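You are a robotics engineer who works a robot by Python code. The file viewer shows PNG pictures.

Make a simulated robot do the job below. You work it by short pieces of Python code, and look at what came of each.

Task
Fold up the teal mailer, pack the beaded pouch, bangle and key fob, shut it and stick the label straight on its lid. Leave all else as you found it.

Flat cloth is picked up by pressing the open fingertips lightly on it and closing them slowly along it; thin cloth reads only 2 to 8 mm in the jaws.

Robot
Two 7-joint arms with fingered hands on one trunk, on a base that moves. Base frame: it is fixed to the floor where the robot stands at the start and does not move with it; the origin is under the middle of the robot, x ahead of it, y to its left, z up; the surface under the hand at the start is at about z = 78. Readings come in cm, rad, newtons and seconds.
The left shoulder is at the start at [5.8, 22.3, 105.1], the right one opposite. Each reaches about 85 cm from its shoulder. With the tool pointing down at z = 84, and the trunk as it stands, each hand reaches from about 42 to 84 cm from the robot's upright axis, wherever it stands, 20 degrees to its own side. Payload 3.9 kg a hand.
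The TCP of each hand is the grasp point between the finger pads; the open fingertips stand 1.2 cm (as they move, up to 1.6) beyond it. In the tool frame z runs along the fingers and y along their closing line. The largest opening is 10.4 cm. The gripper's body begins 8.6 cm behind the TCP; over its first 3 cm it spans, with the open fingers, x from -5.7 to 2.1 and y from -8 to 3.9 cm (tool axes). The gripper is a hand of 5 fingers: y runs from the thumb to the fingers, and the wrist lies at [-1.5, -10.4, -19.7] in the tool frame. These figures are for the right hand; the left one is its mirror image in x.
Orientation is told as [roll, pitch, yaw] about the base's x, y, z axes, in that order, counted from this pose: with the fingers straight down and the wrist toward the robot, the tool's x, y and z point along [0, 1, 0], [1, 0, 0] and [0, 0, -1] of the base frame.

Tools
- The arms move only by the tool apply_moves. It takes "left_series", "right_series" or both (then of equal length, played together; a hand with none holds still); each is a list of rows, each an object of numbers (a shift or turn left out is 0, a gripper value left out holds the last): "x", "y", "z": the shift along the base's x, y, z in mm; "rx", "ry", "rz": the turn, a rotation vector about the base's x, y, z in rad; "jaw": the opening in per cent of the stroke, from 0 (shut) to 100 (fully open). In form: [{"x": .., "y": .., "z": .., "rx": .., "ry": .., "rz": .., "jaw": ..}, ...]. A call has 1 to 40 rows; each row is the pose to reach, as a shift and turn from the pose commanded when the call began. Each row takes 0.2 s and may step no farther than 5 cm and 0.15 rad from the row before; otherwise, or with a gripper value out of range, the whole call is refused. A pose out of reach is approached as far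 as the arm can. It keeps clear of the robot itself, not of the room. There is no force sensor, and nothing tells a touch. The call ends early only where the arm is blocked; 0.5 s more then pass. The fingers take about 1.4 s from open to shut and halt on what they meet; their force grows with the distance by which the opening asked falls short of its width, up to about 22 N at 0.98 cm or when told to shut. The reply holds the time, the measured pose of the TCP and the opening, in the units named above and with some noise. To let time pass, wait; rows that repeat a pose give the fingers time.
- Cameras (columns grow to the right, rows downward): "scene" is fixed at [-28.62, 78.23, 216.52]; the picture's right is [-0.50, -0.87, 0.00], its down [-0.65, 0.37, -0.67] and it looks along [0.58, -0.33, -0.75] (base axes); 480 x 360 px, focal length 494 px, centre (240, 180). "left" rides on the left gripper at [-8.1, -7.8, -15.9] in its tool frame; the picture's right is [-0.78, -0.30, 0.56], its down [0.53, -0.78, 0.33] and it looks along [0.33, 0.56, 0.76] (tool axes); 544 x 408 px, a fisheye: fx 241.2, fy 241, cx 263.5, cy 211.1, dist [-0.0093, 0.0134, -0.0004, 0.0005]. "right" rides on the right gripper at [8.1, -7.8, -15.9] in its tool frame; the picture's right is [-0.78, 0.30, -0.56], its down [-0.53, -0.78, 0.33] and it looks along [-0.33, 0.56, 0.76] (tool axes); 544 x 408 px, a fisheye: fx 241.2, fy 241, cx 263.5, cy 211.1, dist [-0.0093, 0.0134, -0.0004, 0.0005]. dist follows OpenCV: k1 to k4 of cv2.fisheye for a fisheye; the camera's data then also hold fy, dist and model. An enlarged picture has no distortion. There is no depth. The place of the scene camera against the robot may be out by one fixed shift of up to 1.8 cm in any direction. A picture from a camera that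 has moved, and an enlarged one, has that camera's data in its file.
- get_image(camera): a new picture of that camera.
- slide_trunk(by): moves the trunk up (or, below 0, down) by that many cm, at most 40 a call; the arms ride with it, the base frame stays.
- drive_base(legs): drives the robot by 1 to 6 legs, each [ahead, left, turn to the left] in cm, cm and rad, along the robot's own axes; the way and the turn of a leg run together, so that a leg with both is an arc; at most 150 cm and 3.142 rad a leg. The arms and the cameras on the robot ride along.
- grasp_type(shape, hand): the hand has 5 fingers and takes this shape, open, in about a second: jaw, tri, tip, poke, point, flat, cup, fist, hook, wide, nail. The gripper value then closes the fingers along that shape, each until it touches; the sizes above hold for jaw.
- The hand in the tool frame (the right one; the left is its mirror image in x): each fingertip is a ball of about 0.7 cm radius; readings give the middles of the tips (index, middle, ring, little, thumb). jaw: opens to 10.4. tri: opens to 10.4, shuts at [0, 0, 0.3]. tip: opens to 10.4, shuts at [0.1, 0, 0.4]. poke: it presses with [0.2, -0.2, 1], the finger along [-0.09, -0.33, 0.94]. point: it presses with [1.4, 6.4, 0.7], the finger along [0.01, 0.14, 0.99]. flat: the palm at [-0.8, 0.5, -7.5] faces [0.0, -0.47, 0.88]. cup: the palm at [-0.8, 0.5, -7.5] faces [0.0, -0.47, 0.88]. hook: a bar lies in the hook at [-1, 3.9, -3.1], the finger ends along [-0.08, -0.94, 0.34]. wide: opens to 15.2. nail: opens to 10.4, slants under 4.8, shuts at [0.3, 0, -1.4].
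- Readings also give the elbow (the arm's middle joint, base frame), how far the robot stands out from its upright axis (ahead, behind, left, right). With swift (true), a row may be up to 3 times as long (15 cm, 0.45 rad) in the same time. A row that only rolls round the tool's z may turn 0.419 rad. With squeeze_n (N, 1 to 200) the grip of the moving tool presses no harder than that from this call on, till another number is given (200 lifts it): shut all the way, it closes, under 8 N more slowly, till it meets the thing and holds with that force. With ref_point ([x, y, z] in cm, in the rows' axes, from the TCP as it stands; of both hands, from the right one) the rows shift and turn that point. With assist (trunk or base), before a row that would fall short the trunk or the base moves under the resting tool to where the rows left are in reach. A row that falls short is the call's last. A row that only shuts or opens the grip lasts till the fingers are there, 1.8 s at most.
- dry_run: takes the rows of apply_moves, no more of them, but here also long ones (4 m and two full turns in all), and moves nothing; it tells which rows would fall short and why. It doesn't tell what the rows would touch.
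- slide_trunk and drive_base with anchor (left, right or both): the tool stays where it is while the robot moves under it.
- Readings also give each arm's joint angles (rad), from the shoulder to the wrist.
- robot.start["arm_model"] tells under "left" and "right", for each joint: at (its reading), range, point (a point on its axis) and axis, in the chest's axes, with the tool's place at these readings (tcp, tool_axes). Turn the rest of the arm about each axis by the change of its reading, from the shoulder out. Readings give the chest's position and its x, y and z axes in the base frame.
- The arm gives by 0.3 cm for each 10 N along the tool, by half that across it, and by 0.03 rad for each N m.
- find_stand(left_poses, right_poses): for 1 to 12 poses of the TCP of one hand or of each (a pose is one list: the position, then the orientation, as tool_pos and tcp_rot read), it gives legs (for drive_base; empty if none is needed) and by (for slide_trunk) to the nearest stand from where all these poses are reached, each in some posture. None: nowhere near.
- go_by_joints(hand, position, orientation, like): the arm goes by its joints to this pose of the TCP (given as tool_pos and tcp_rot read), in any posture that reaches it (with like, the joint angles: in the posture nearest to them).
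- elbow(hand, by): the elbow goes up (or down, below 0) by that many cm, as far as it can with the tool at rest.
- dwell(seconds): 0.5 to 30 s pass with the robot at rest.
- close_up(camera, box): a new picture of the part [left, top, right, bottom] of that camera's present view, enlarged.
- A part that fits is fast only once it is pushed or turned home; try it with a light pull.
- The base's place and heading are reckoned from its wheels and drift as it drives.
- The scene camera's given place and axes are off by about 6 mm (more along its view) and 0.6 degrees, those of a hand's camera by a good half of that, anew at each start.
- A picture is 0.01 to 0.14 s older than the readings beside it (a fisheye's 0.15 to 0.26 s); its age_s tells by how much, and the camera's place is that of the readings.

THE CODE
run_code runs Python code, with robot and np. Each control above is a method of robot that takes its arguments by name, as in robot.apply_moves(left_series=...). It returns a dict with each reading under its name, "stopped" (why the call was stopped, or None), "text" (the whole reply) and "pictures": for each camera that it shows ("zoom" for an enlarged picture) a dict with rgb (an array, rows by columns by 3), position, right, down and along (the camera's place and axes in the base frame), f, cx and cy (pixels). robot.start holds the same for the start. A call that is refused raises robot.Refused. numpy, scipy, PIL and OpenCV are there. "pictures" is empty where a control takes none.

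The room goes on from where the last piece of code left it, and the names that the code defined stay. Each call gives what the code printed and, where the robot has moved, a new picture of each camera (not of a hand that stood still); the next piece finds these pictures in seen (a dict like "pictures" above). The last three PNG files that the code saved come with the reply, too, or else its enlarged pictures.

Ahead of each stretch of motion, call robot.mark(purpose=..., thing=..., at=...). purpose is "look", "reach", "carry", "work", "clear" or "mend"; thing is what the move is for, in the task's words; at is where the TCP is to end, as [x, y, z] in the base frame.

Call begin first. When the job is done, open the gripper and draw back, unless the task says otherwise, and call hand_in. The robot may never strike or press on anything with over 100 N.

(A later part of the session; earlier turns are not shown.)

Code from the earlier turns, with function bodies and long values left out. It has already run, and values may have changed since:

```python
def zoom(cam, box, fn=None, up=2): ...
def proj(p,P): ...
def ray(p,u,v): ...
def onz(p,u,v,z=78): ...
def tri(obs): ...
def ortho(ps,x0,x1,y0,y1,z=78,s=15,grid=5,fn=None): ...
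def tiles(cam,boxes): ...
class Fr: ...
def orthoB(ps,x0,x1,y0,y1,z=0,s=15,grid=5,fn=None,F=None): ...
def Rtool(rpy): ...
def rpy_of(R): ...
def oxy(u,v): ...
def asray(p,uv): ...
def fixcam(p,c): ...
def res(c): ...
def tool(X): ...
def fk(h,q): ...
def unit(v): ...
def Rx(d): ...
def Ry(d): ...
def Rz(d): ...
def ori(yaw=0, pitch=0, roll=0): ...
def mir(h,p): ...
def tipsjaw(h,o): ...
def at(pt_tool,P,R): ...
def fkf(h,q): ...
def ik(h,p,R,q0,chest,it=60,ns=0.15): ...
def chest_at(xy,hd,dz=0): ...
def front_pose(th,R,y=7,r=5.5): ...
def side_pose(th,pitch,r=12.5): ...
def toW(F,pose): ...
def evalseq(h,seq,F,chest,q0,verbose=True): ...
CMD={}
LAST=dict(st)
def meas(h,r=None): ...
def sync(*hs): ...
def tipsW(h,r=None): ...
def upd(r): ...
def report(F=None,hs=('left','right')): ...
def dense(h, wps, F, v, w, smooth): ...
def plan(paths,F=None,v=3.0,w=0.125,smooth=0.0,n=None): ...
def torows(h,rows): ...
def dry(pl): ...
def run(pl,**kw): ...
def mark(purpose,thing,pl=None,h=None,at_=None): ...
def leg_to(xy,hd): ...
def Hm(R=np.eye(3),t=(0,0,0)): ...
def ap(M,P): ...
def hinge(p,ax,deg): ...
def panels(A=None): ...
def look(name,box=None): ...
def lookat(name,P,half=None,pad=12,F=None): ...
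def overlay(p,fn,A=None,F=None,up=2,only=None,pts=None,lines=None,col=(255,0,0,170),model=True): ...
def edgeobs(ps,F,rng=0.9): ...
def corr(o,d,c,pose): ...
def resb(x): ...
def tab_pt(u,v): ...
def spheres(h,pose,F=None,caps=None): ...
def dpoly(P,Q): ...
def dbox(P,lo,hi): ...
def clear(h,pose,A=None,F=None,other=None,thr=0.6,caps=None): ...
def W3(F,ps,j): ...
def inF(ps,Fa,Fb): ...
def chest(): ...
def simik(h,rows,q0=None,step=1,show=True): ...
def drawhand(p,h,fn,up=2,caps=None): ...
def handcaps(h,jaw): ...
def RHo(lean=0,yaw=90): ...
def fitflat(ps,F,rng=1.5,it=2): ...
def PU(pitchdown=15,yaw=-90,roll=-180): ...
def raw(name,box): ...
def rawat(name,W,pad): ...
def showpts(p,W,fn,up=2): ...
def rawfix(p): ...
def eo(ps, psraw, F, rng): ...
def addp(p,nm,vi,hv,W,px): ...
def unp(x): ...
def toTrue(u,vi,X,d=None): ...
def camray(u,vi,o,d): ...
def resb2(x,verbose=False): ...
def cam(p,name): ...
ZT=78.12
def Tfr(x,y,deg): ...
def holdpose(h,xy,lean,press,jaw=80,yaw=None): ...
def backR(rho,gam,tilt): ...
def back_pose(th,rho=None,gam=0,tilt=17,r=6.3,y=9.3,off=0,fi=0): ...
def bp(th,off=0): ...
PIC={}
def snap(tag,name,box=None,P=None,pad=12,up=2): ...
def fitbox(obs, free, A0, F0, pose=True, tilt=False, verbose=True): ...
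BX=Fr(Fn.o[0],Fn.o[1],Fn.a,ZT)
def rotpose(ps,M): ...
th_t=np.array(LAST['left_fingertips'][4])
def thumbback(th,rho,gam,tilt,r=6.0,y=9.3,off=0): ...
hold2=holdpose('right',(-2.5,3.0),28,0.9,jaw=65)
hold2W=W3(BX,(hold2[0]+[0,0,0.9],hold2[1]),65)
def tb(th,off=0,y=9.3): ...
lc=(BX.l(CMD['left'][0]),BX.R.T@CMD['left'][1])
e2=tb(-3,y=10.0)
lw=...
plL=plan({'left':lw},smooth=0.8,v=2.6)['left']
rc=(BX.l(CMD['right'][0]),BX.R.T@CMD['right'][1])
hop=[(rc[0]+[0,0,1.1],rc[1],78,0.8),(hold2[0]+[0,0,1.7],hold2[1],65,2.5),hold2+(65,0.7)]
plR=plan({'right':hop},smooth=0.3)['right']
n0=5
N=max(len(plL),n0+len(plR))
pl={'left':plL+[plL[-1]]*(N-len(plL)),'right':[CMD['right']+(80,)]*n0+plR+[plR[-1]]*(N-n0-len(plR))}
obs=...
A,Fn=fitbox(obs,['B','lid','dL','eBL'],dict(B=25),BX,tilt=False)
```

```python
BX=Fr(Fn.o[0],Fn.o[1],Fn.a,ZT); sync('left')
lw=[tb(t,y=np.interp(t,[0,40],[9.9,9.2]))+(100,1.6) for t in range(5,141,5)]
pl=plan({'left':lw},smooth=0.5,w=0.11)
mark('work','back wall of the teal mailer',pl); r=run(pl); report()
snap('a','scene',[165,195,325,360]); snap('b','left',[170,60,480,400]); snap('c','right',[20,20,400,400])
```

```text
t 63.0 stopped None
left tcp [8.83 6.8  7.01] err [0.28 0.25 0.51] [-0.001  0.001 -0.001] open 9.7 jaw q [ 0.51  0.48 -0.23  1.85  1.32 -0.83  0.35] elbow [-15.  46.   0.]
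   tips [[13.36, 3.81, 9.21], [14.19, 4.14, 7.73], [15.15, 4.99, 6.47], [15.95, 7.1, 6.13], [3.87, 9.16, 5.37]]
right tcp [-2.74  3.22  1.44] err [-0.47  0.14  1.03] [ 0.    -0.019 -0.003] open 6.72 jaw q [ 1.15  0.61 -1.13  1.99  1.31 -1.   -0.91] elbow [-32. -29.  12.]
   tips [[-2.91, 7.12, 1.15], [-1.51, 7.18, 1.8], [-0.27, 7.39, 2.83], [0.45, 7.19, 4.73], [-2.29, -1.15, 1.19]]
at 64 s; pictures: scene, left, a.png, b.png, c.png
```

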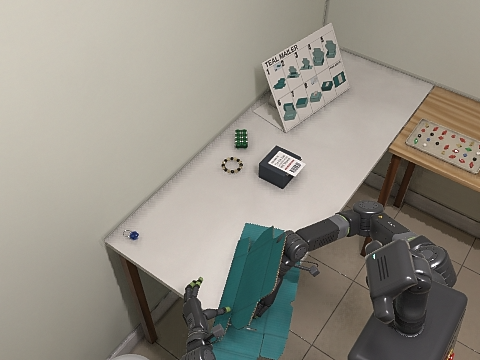

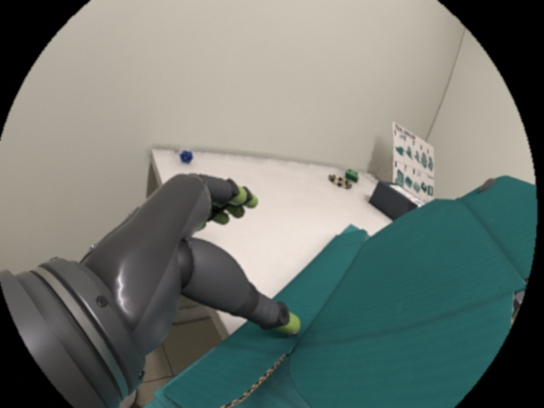

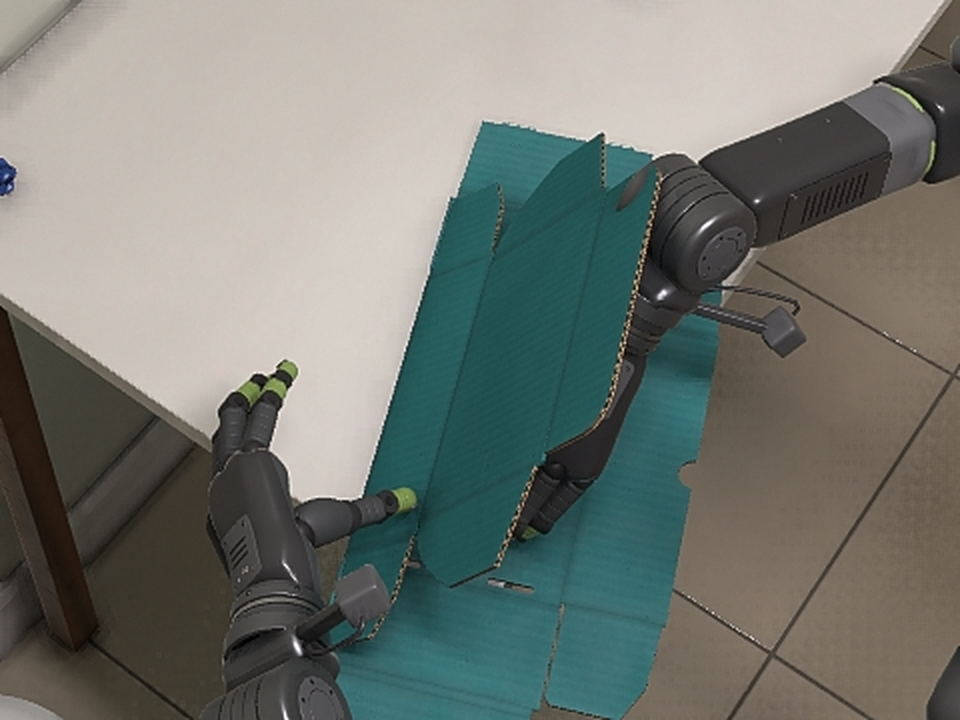

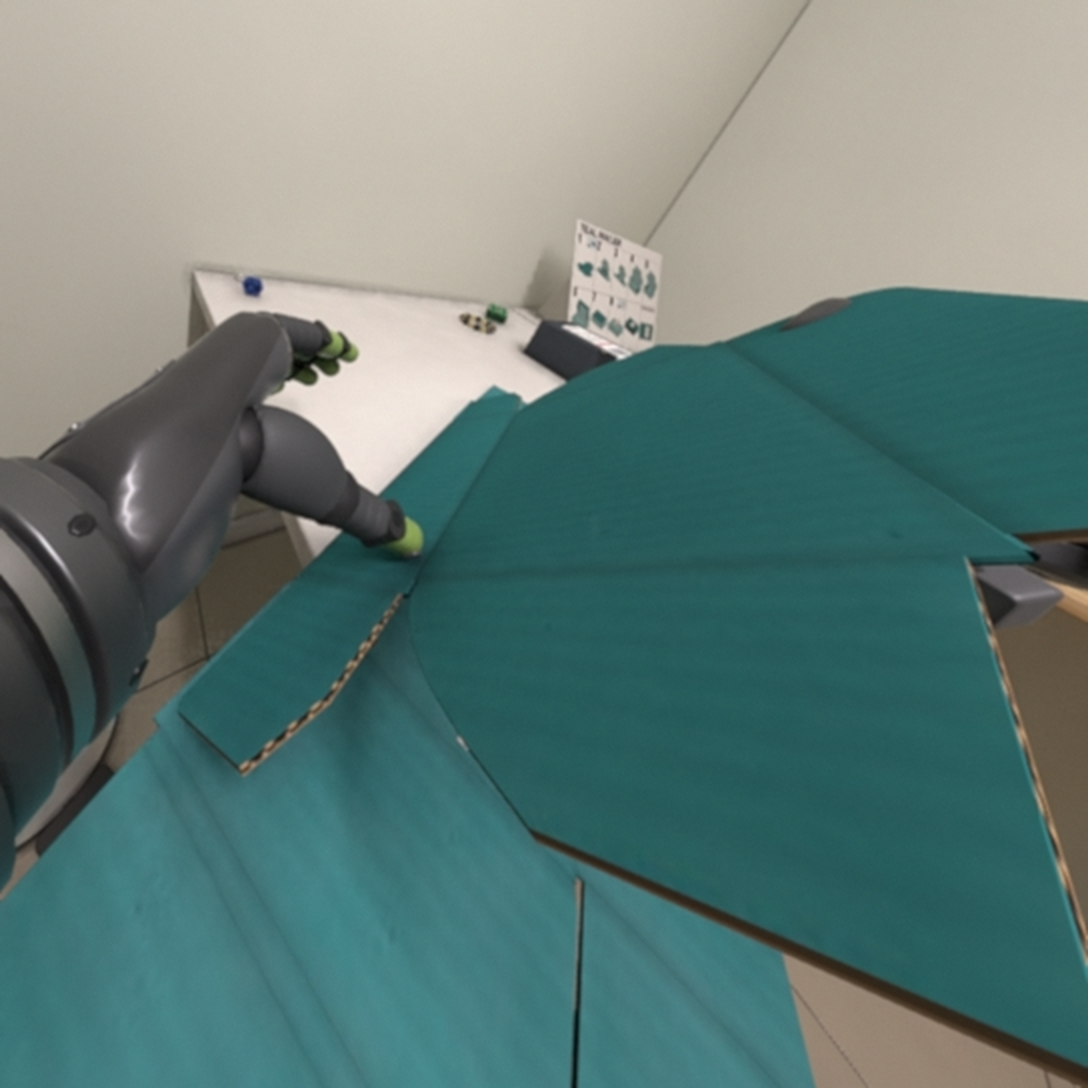

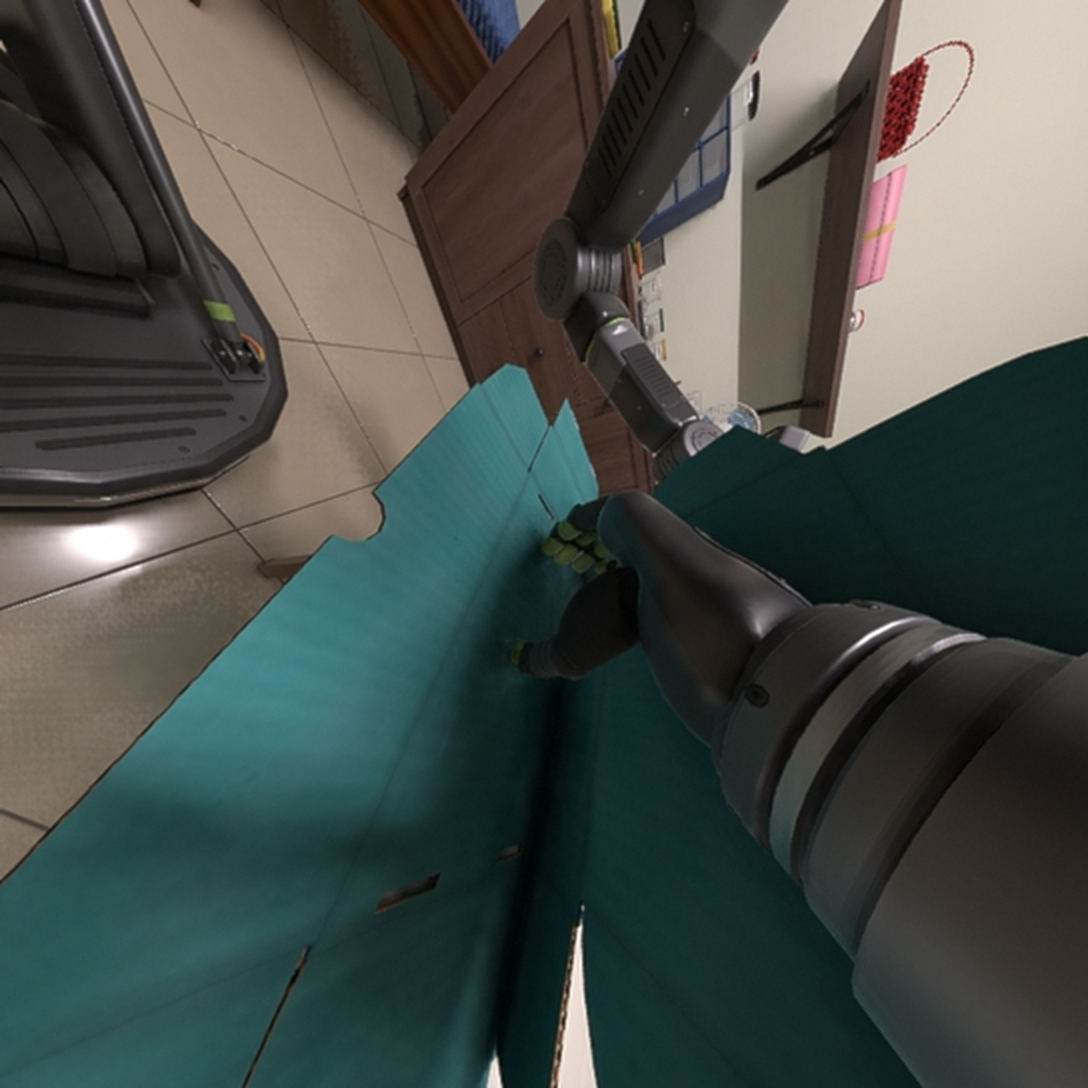

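```python
print(LAST['left_fingertips'][4],th_t)
obs=[('a','oL',0,562,605),('a','F',2,661,631),('a','iR',2,483,122),('a','dR',5,603,133),('a','lid',2,541,457),('a','B',3,495,250),('a','eBR',3,499,184),('a','dL',5,499,565),('a','dL',4,450,586),('a','B',2,416,533),('a','eBL',3,372,638),
('b','lid',2,1034,556),('b','eBL',2,178,712),('b','eBL',3,243,772),('b','B',2,408,593),('b','dL',4,534,833),('b','oL',0,579,881),('b','dL',6,968,562),('c','oR',0,307,945),('c','B',3,581,910)]
A,Fn=fitbox(obs,['B','lid','dL','eBL','eBR'],dict(B=135,lid=-20),BX,tilt=False)
overlay(PIC['b'],'b.png',A,Fn)
```

```text
[-0.22, -5.73, 0.19] [-0.01 -6.01  0.08]
  a oL 0 0.18;  a F 2 0.64;  a iR 2 0.23;  a dR 5 0.27;  a lid 2 0.21;  a B 3 0.08;  a eBR 3 0.24;  a dL 5 0.11;  a dL 4 0.12;  a B 2 0.03;  a eBL 3 0.06;  b lid 2 0.09;  b eBL 2 0.13;  b eBL 3 0.17;  b B 2 0.26;  b dL 4 0.3;  b oL 0 0.22;  b dL 6 0.12;  c oR 0 0.14;  c B 3 0.29;
pose in T [  7.34 -12.17   0.  ] 22.1 tilt [ 0. -0.] {'B': np.float64(133.8), 'lid': np.float64(-10.1), 'dL': np.float64(2.8), 'eBL': np.float64(1.7), 'eBR': np.float64(1.3)}
at 64 s; pictures: b.png
```

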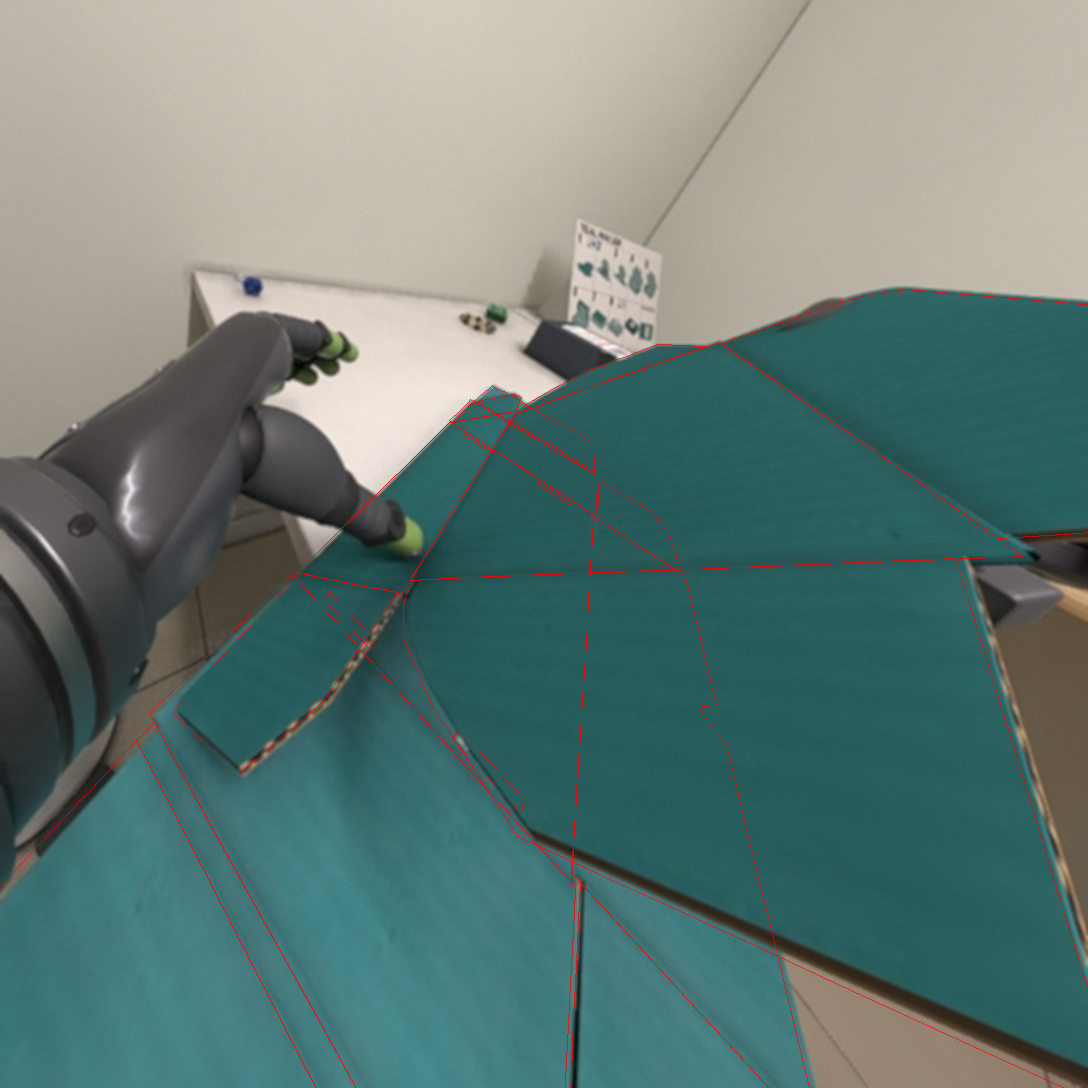

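```python
lw=[tb(t,y=9.2)+(100,2.0) for t in range(130,59,-10)]
pl=plan({'left':lw},smooth=0.5,w=0.12)
mark('work','back wall of the teal mailer',pl); r=run(pl); report()
snap('a','scene',[150,185,310,360]); snap('b','left',[170,60,520,400]); snap('c','right',[20,20,400,400])
```

```text
t 66.2 stopped None
left tcp [16.85  7.28  3.95] err [-0.03  0.03  0.05] [0.003 0.002 0.005] open 9.43 jaw q [ 0.62  0.38 -0.17  1.44  1.5  -0.92  0.58] elbow [-13.  43.   0.]
   tips [[22.26, 5.05, 3.62], [22.11, 5.16, 1.9], [22.1, 5.81, 0.23], [22.24, 7.87, -0.75], [11.21, 9.23, 4.88]]
right tcp [-2.71  3.19  1.45] err [-0.44  0.11  1.04] [ 0.    -0.017 -0.002] open 6.68 jaw q [ 1.15  0.61 -1.13  1.99  1.31 -1.   -0.91] elbow [-32. -29.  12.]
   tips [[-2.91, 7.32, 1.14], [-1.49, 7.15, 1.81], [-0.24, 7.37, 2.83], [0.48, 7.17, 4.73], [-2.26, -1.18, 1.2]]
at 69 s; pictures: scene, left, a.png, b.png, c.png
```

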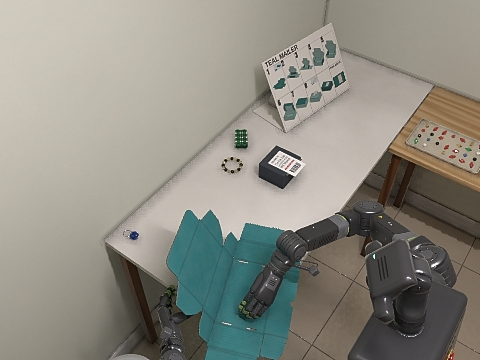

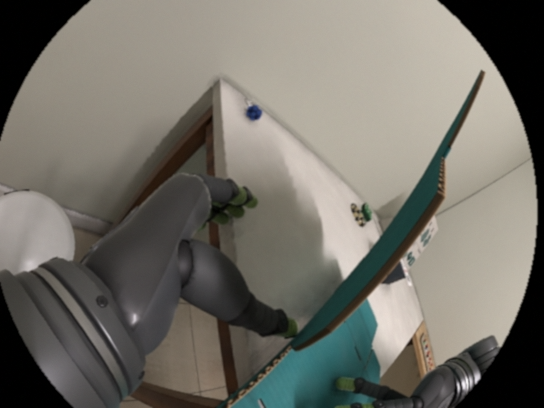

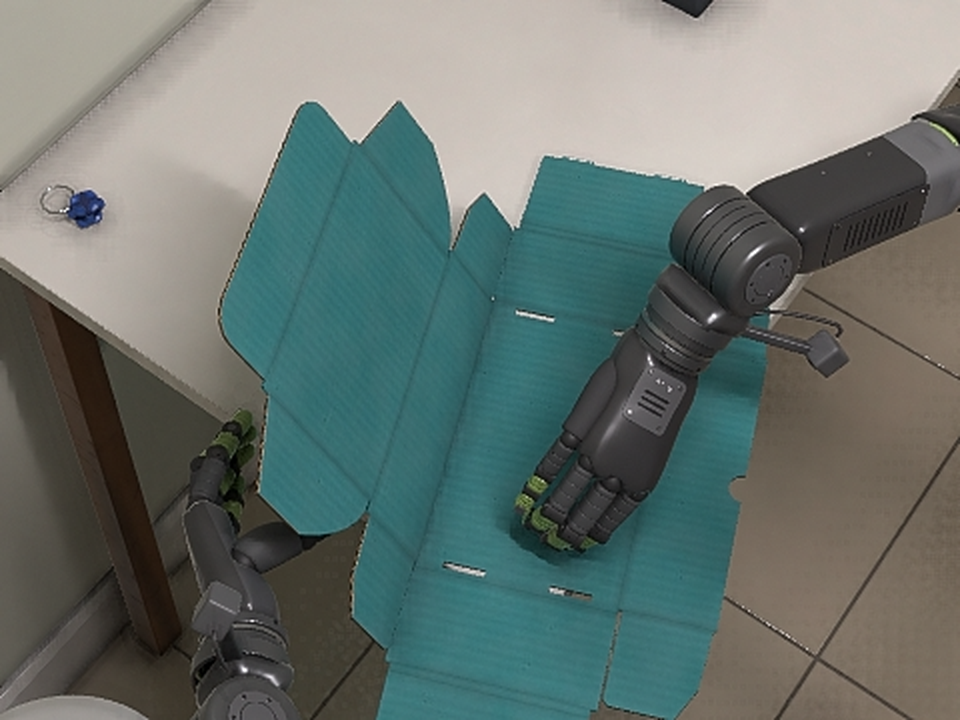

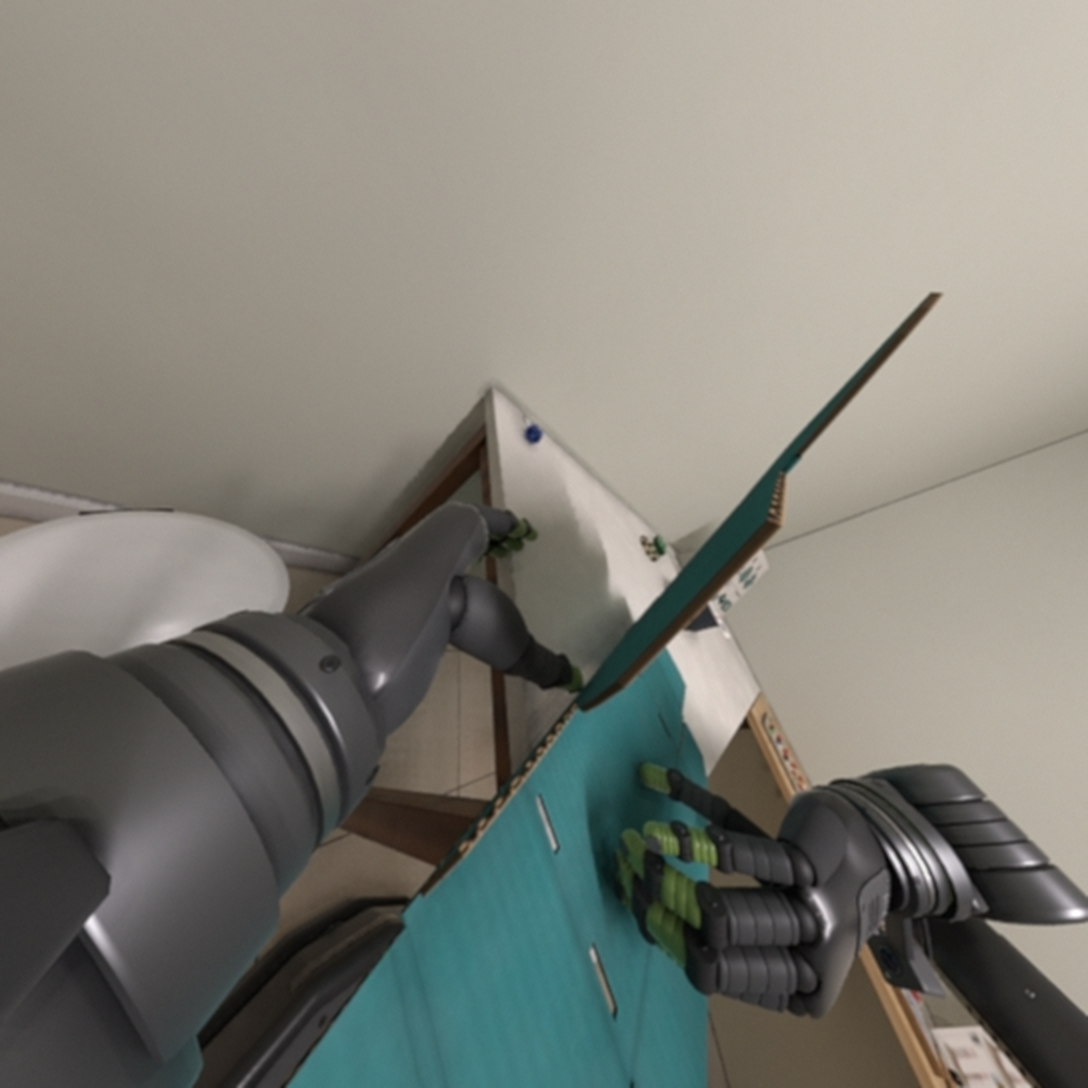

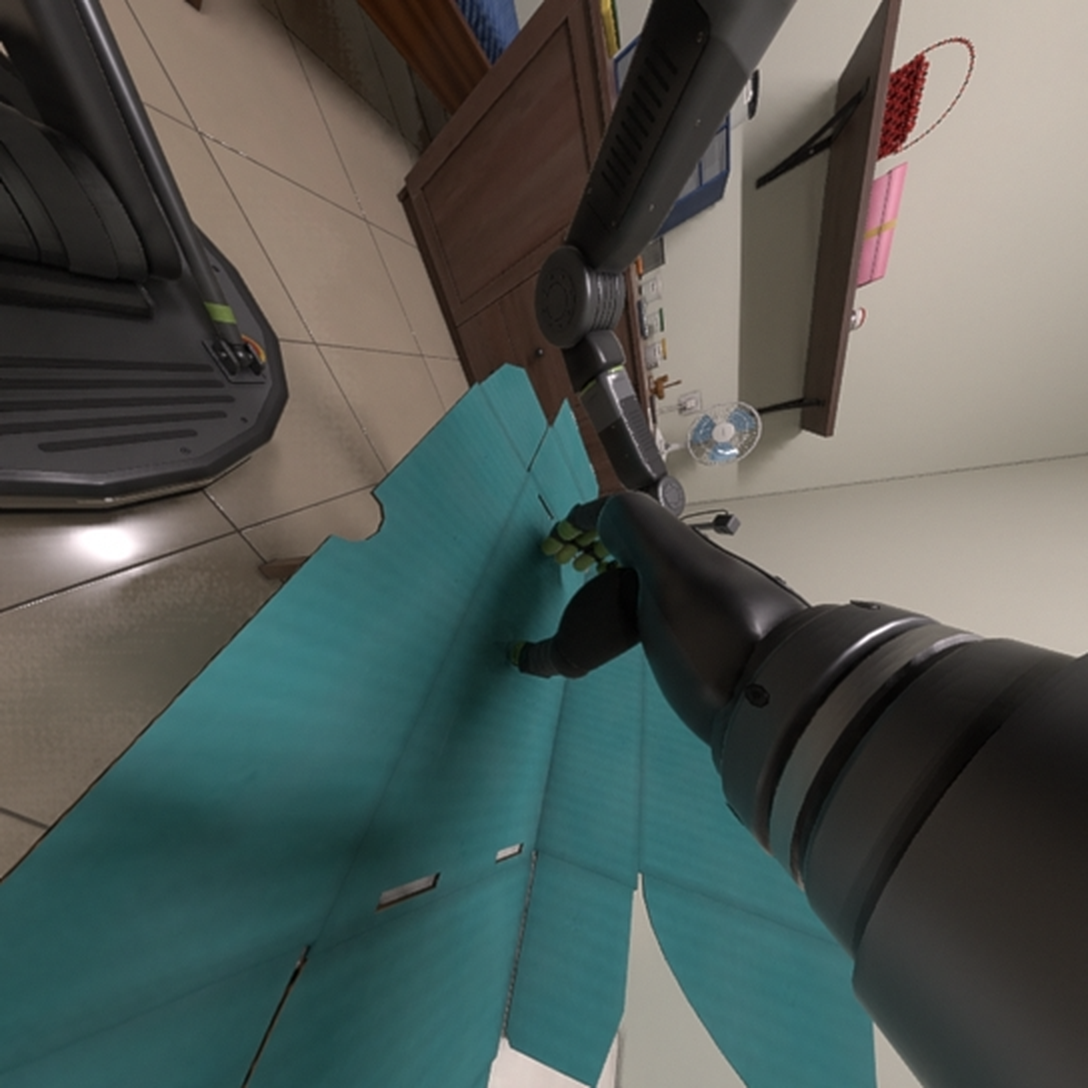

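```python
obs=[('a','oL',0,618,613),('a','iR',2,543,157),('a','dR',5,399,100),('a','lid',2,264,379),('a','lid',3,356,142),('a','B',3,451,250),('a','eBR',3,484,193),('a','dL',5,259,490),('a','dL',4,299,533),('a','B',2,367,514),('a','eBL',3,353,617),
('c','oR',0,307,945),('c','B',3,639,876)]
A,Fn=fitbox(obs,['B','lid','dL','eBL','eBR'],dict(B=62),BX,pose=False)
print(dpoly(BX.l(tipsW('left')),panels(A)['B']))
snap('b','left',[255,295,325,365])
```

```text
a oL 0 0.17;  a iR 2 0.32;  a dR 5 0.09;  a lid 2 0.52;  a lid 3 0.22;  a B 3 0.07;  a eBR 3 0.12;  a dL 5 0.18;  a dL 4 0.17;  a B 2 0.22;  a eBL 3 0.02;  c oR 0 0.2;  c B 3 0.34;
pose in T [  7.28 -12.02   0.  ] 21.8 tilt [0. 0.] {'B': np.float64(62.4), 'lid': np.float64(0.9), 'dL': np.float64(3.0), 'eBL': np.float64(2.8), 'eBR': np.float64(-1.5)}
[11.787 12.171 12.875 13.456  1.071]
at 71 s; pictures: b.png
```

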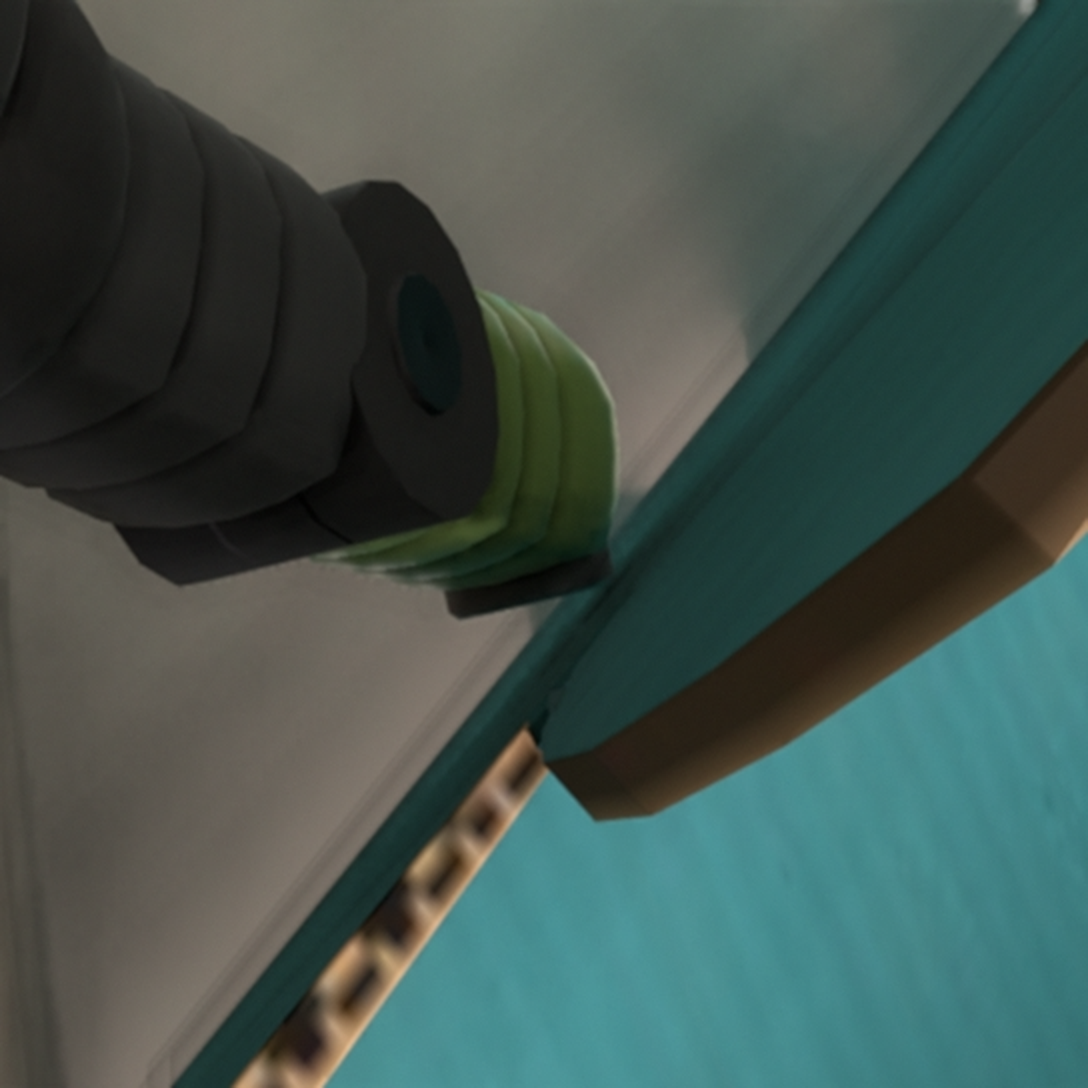

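```python
keyU=np.array([(60,84,10,20,9.2,6.0),(75,88,12,32,8.4,6.1),(95,100,12,52,7.5,6.1),(115,115,8,72,7,6.0),(134,132,2,88,7,5.9),(180,178,0,90,7,5.9)])
def tu(th,off=0):
    k=[np.interp(th,keyU[:,0],keyU[:,i]) for i in range(1,6)]; return thumbback(th,k[0],k[1],k[2],r=k[4],y=k[3],off=off)
hold2W=meas('right')+(65,)
rows=[]
for th in (62,75,95,115,134,150,165,175):
    lid=-10 if th==134 else 0
    x=W3(BX,tu(th),100); rows.append(x); print(th,clear('left',x,dict(B=th,lid=lid),other=hold2W if th<135 else None,thr=0.7))
evalseq('left',[(str(i),x[:2]) for i,x in enumerate(rows)],Fr(0,0,0,0),chest(),LAST['left_joint angles'])
r=robot.dry_run(left_series=torows('left',rows)); print(r['text'])
```

```text
62 ['table:f2d 0.3', 'B:td 0.0', 'lid:t1 0.5', 'eBL:t1 0.4', 'dL:t1 0.5']
75 ['table:f3d -0.5', 'B:td 0.0', 'lid:td 0.5']
95 ['B:td -0.0', 'lid:td 0.5']
115 ['B:td -0.1', 'lid:td 0.5']
134 ['B:td -0.1', 'lid:td 0.6', 'HANDS td-f3d 2.1']
150 ['B:td -0.1', 'lid:f0d 0.5']
165 ['B:f1d -0.2', 'lid:f0d 0.3']
175 ['table:f1d 0.3', 'base:f1d 0.1', 'B:f1d -0.3', 'lid:f0d 0.1']
0      e=0.00 m=0.77(j2) [ 0.64  0.37 -0.17  1.42  1.53 -0.94  0.54] elbow [-20.  23.   1.] wr [10. 20.  7.]
1      e=0.00 m=0.76(j2) [ 0.74  0.36 -0.22  1.31  1.62 -1.09  0.43] elbow [-17.  22.   2.] wr [13. 20.  8.]
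2      e=0.00 m=0.68(j6) [ 0.94  0.32 -0.35  1.1   1.74 -1.33  0.16] elbow [-12.  21.   6.] wr [17. 17. 10.]
3      e=0.00 m=0.50(j6) [ 1.13  0.29 -0.59  0.94  1.84 -1.51 -0.11] elbow [-8. 19. 10.] wr [21. 12. 13.]
4      e=0.00 m=0.46(j6) [ 1.26  0.29 -0.87  0.99  1.88 -1.55 -0.29] elbow [-7. 19. 14.] wr [21.  7. 17.]
5      e=0.00 m=0.64(j6) [ 1.27  0.41 -0.99  1.3   1.77 -1.37 -0.26] elbow [-7. 22. 14.] wr [16.  4. 20.]
6      e=0.00 m=0.79(j6) [ 1.29  0.48 -1.1   1.54  1.58 -1.22 -0.19] elbow [-8. 25. 15.] wr [11.  2. 21.]
7      e=0.00 m=0.84(j4) [ 1.31  0.52 -1.18  1.67  1.42 -1.14 -0.12] elbow [-8. 26. 16.] wr [ 8.  1. 21.]
every row is in reach
left fingertips at the last pose, as now bent (base frame): [[41.0, 37.2, 79.6], [42.2, 38.3, 79.2], [43.5, 39.5, 79.4], [44.3, 41.0, 81.0], [32.9, 45.6, 79.6]]
at 73 s; pictures: scene
```

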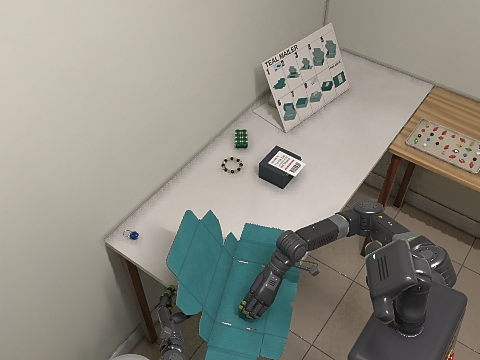

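```python
keyU=np.array([(60,84,10,20,9.2,6.0),(75,95,12,27,8.5,6.1),(95,106,12,50,7.5,6.1),(115,119,8,72,7,6.0),(134,136,2,87,7,5.9),(150,156,0,89,7,5.8),(180,186,0,89,7,5.8)])
for th in (68,75,82,88): print(th,clear('left',W3(BX,tu(th),100),None,thr=0.7))
sync('left')
lw=[tu(t)+(100,1.6) for t in range(65,136,5)]
pl=plan({'left':lw},smooth=0.5,w=0.11)
mark('work','back wall of the teal mailer',pl); r=run(pl); report(); print(LAST['left_fingertips'])
pa=snap('a','scene',[165,195,325,360])
upd(robot.dwell(seconds=6)); report(); print(LAST['left_fingertips'])
snap('b','scene',[165,195,325,360]); snap('c','left',[170,60,520,400])
```

```text
68 []
75 []
82 []
88 []
t 77.0 stopped None
left tcp [4.58 1.01 5.25] err [0.2  0.   0.21] [ 0.01  -0.002 -0.014] open 8.99 jaw q [ 1.16  0.2  -0.57  1.08  1.56 -1.68 -0.26] elbow [-3. 32. 11.]
   tips [[4.23, -4.83, 5.56], [5.38, -4.89, 4.27], [6.93, -4.86, 3.37], [9.17, -4.39, 3.81], [4.18, 6.49, 5.26]]
right tcp [-2.7   3.15  1.45] err [-0.43  0.07  1.04] [ 0.    -0.017 -0.002] open 6.69 jaw q [ 1.15  0.61 -1.13  1.99  1.31 -1.   -0.91] elbow [-32. -29.  12.]
   tips [[-2.9, 7.28, 1.14], [-1.48, 7.11, 1.81], [-0.23, 7.32, 2.83], [0.49, 7.12, 4.73], [-2.27, -1.03, 1.15]]
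[[-0.64, 5.82, 0.2], [1.08, 5.92, 0.38], [2.83, 5.96, -0.01], [4.2, 5.59, -1.86], [-0.14, -5.49, 0.08]]
t 84.0 stopped None
left tcp [4.58 1.02 5.25] err [0.2  0.01 0.21] [ 0.009 -0.005 -0.014] open 8.99 jaw q [ 1.16  0.2  -0.57  1.08  1.56 -1.68 -0.26] elbow [-3. 32. 10.]
   tips [[4.22, -4.82, 5.57], [5.38, -4.88, 4.28], [6.93, -4.86, 3.38], [9.17, -4.39, 3.83], [4.18, 6.49, 5.25]]
right tcp [-2.7   3.15  1.44] err [-0.43  0.08  1.03] [ 0.    -0.019 -0.002] open 6.69 jaw q [ 1.15  0.61 -1.13  1.99  1.31 -1.   -0.91] elbow [-32. -29.  12.]
   tips [[-2.91, 7.28, 1.13], [-1.48, 7.11, 1.8], [-0.24, 7.33, 2.83], [0.48, 7.13, 4.73], [-2.28, -1.02, 1.14]]
[[-0.64, 5.82, 0.2], [1.08, 5.92, 0.38], [2.83, 5.96, -0.01], [4.2, 5.59, -1.86], [-0.14, -5.49, 0.08]]
at 86 s; pictures: scene, left, a.png, b.png, c.png
```

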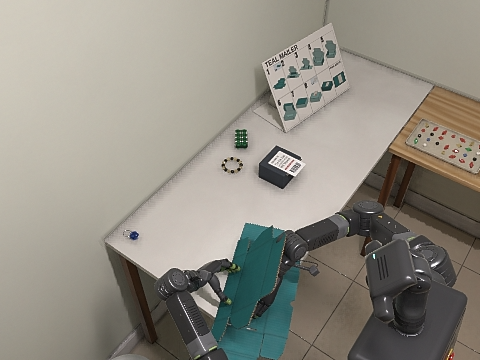

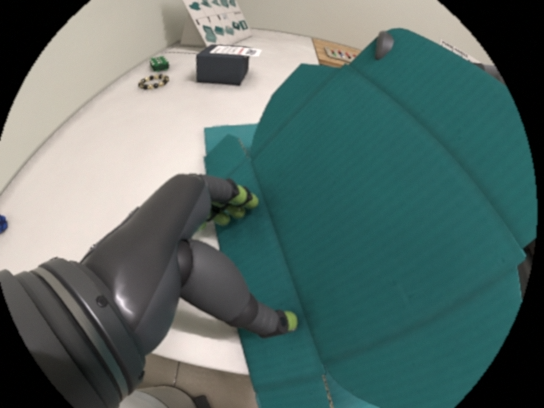

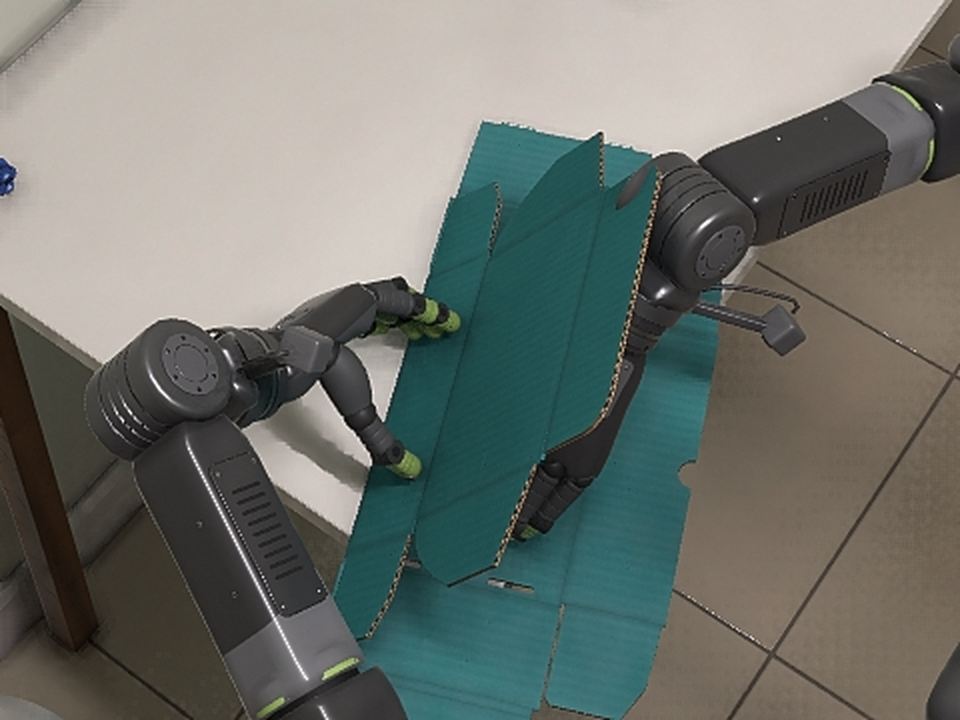

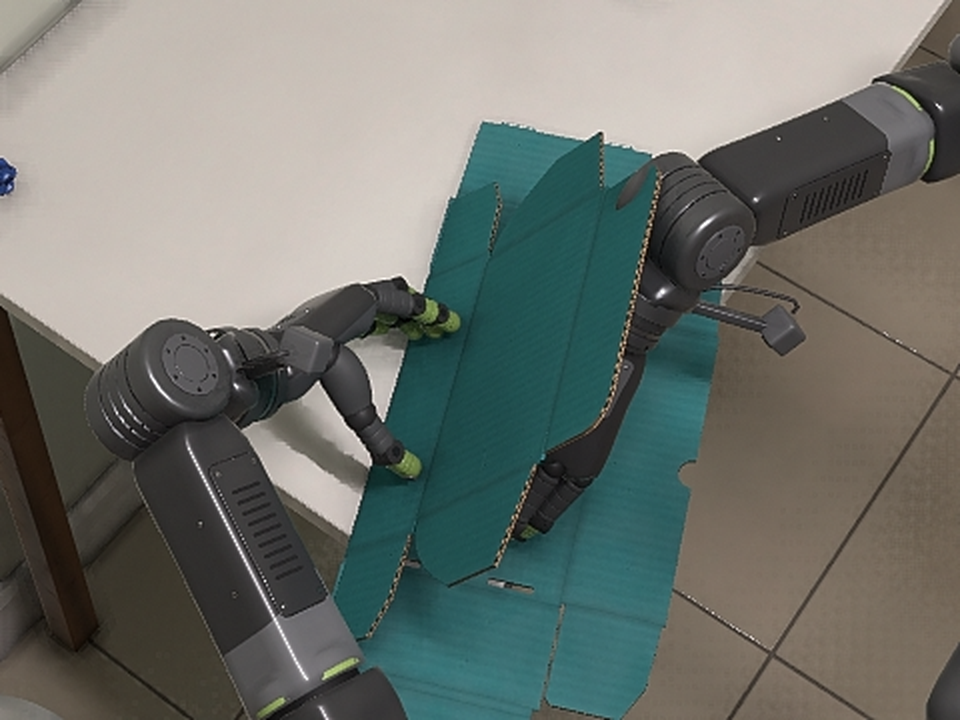

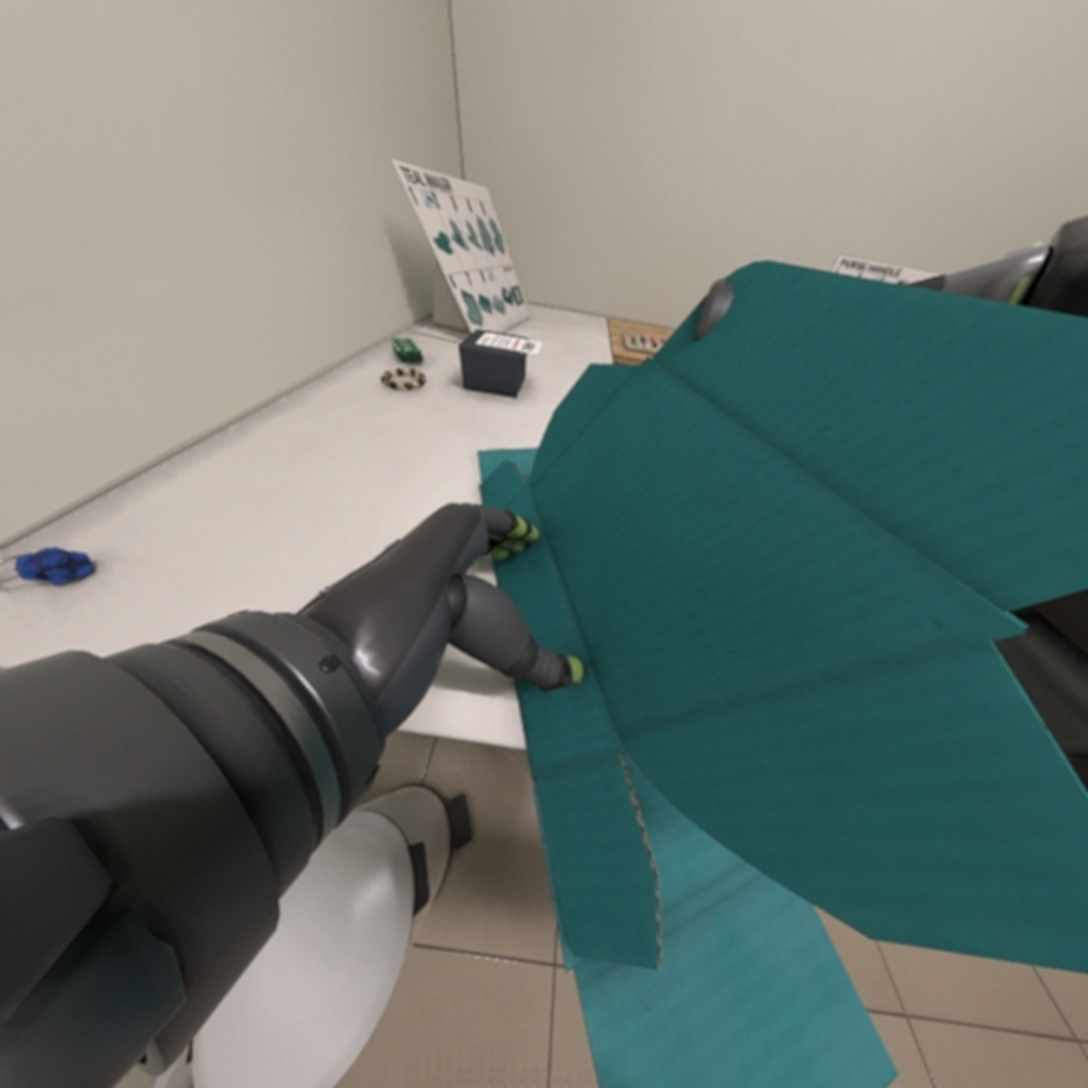

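```python
rc=(BX.l(meas('right')[0]),BX.R.T@CMD['right'][1]); r0=CMD['right']+(65,)
L=[W3(BX,tu(t),100) for t in (138,141,143,143,143,143)]
Rr=[r0,r0,r0]+[W3(BX,(BX.l(r0[0])*(1-s)+s*(rc[0]+[-0.3,0,0.5]),rc[1]),65) for s in (0.4,0.75,1)]
pl={'left':L,'right':Rr}
mark('work','back wall of the teal mailer',pl,'left'); r=run(pl); report()
p=look('scene',[165,195,325,360]); overlay(p,'a.png',dict(B=141,lid=-18))
```

```text
t 87.7 stopped None
left tcp [3.92 1.02 4.97] err [0.31 0.02 0.46] [ 0.007 -0.003 -0.008] open 9.23 jaw q [ 1.13  0.24 -0.61  1.27  1.48 -1.63 -0.26] elbow [-3. 34. 10.]
   tips [[3.38, -4.67, 5.15], [4.77, -4.89, 4.14], [6.45, -4.9, 3.53], [8.59, -4.47, 4.35], [3.68, 6.6, 4.76]]
right tcp [-3.11  2.92  1.86] err [-0.11 -0.24 -0.08] [ 0.    -0.012  0.001] open 6.71 jaw q [ 1.16  0.62 -1.12  2.02  1.32 -1.02 -0.89] elbow [-32. -29.  12.]
   tips [[-3.51, 7.07, 1.33], [-1.91, 6.94, 2.22], [-0.69, 6.97, 3.23], [0.08, 6.9, 5.12], [-3.0, -1.15, 1.42]]
at 88 s; pictures: scene, right, left, a.png
```

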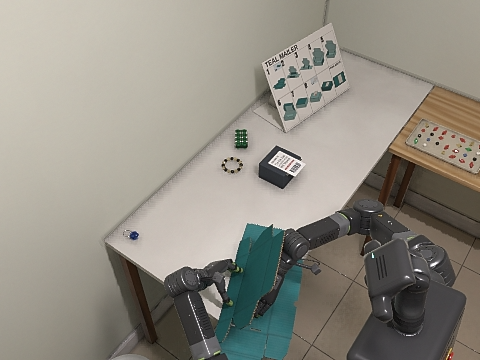

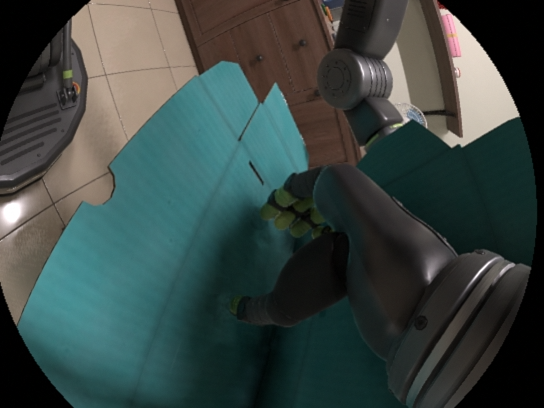

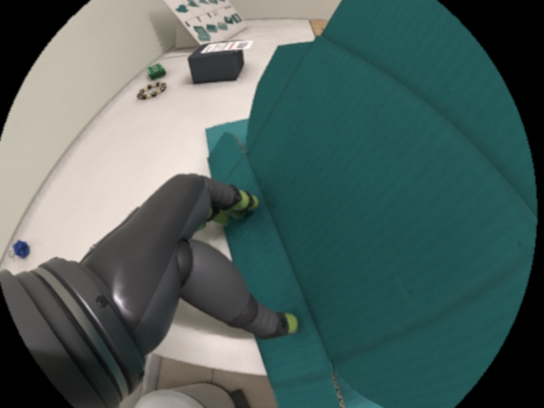

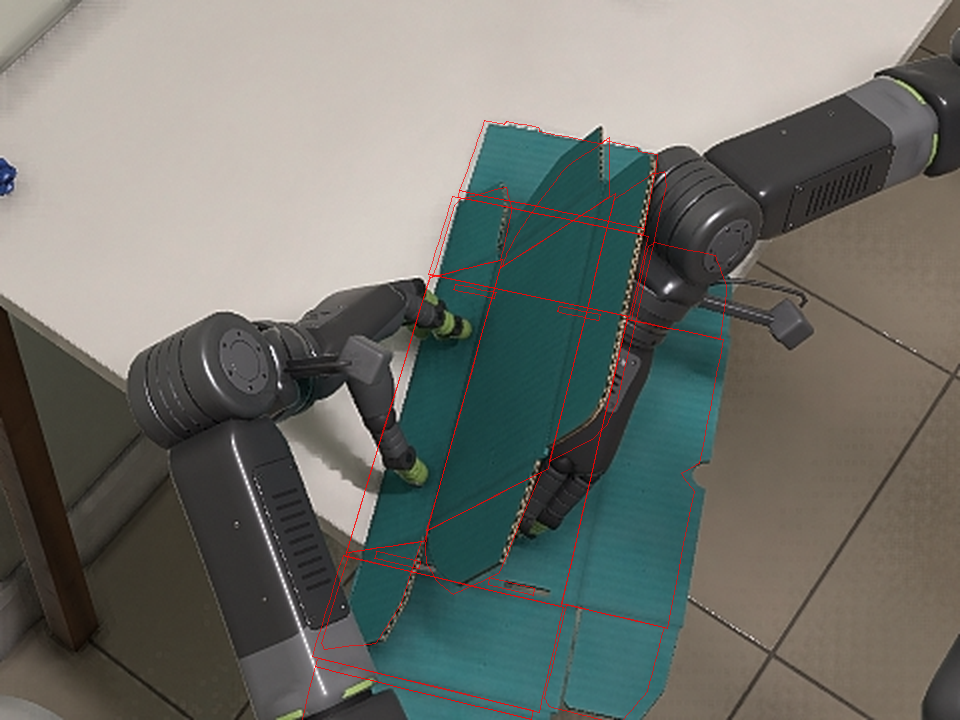

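```python
snap('a','scene',[165,195,325,360]); snap('b','left',[200,100,400,408]); snap('c','right',[150,120,380,350])
```

```text
at 92 s; pictures: a.png, b.png, c.png
```

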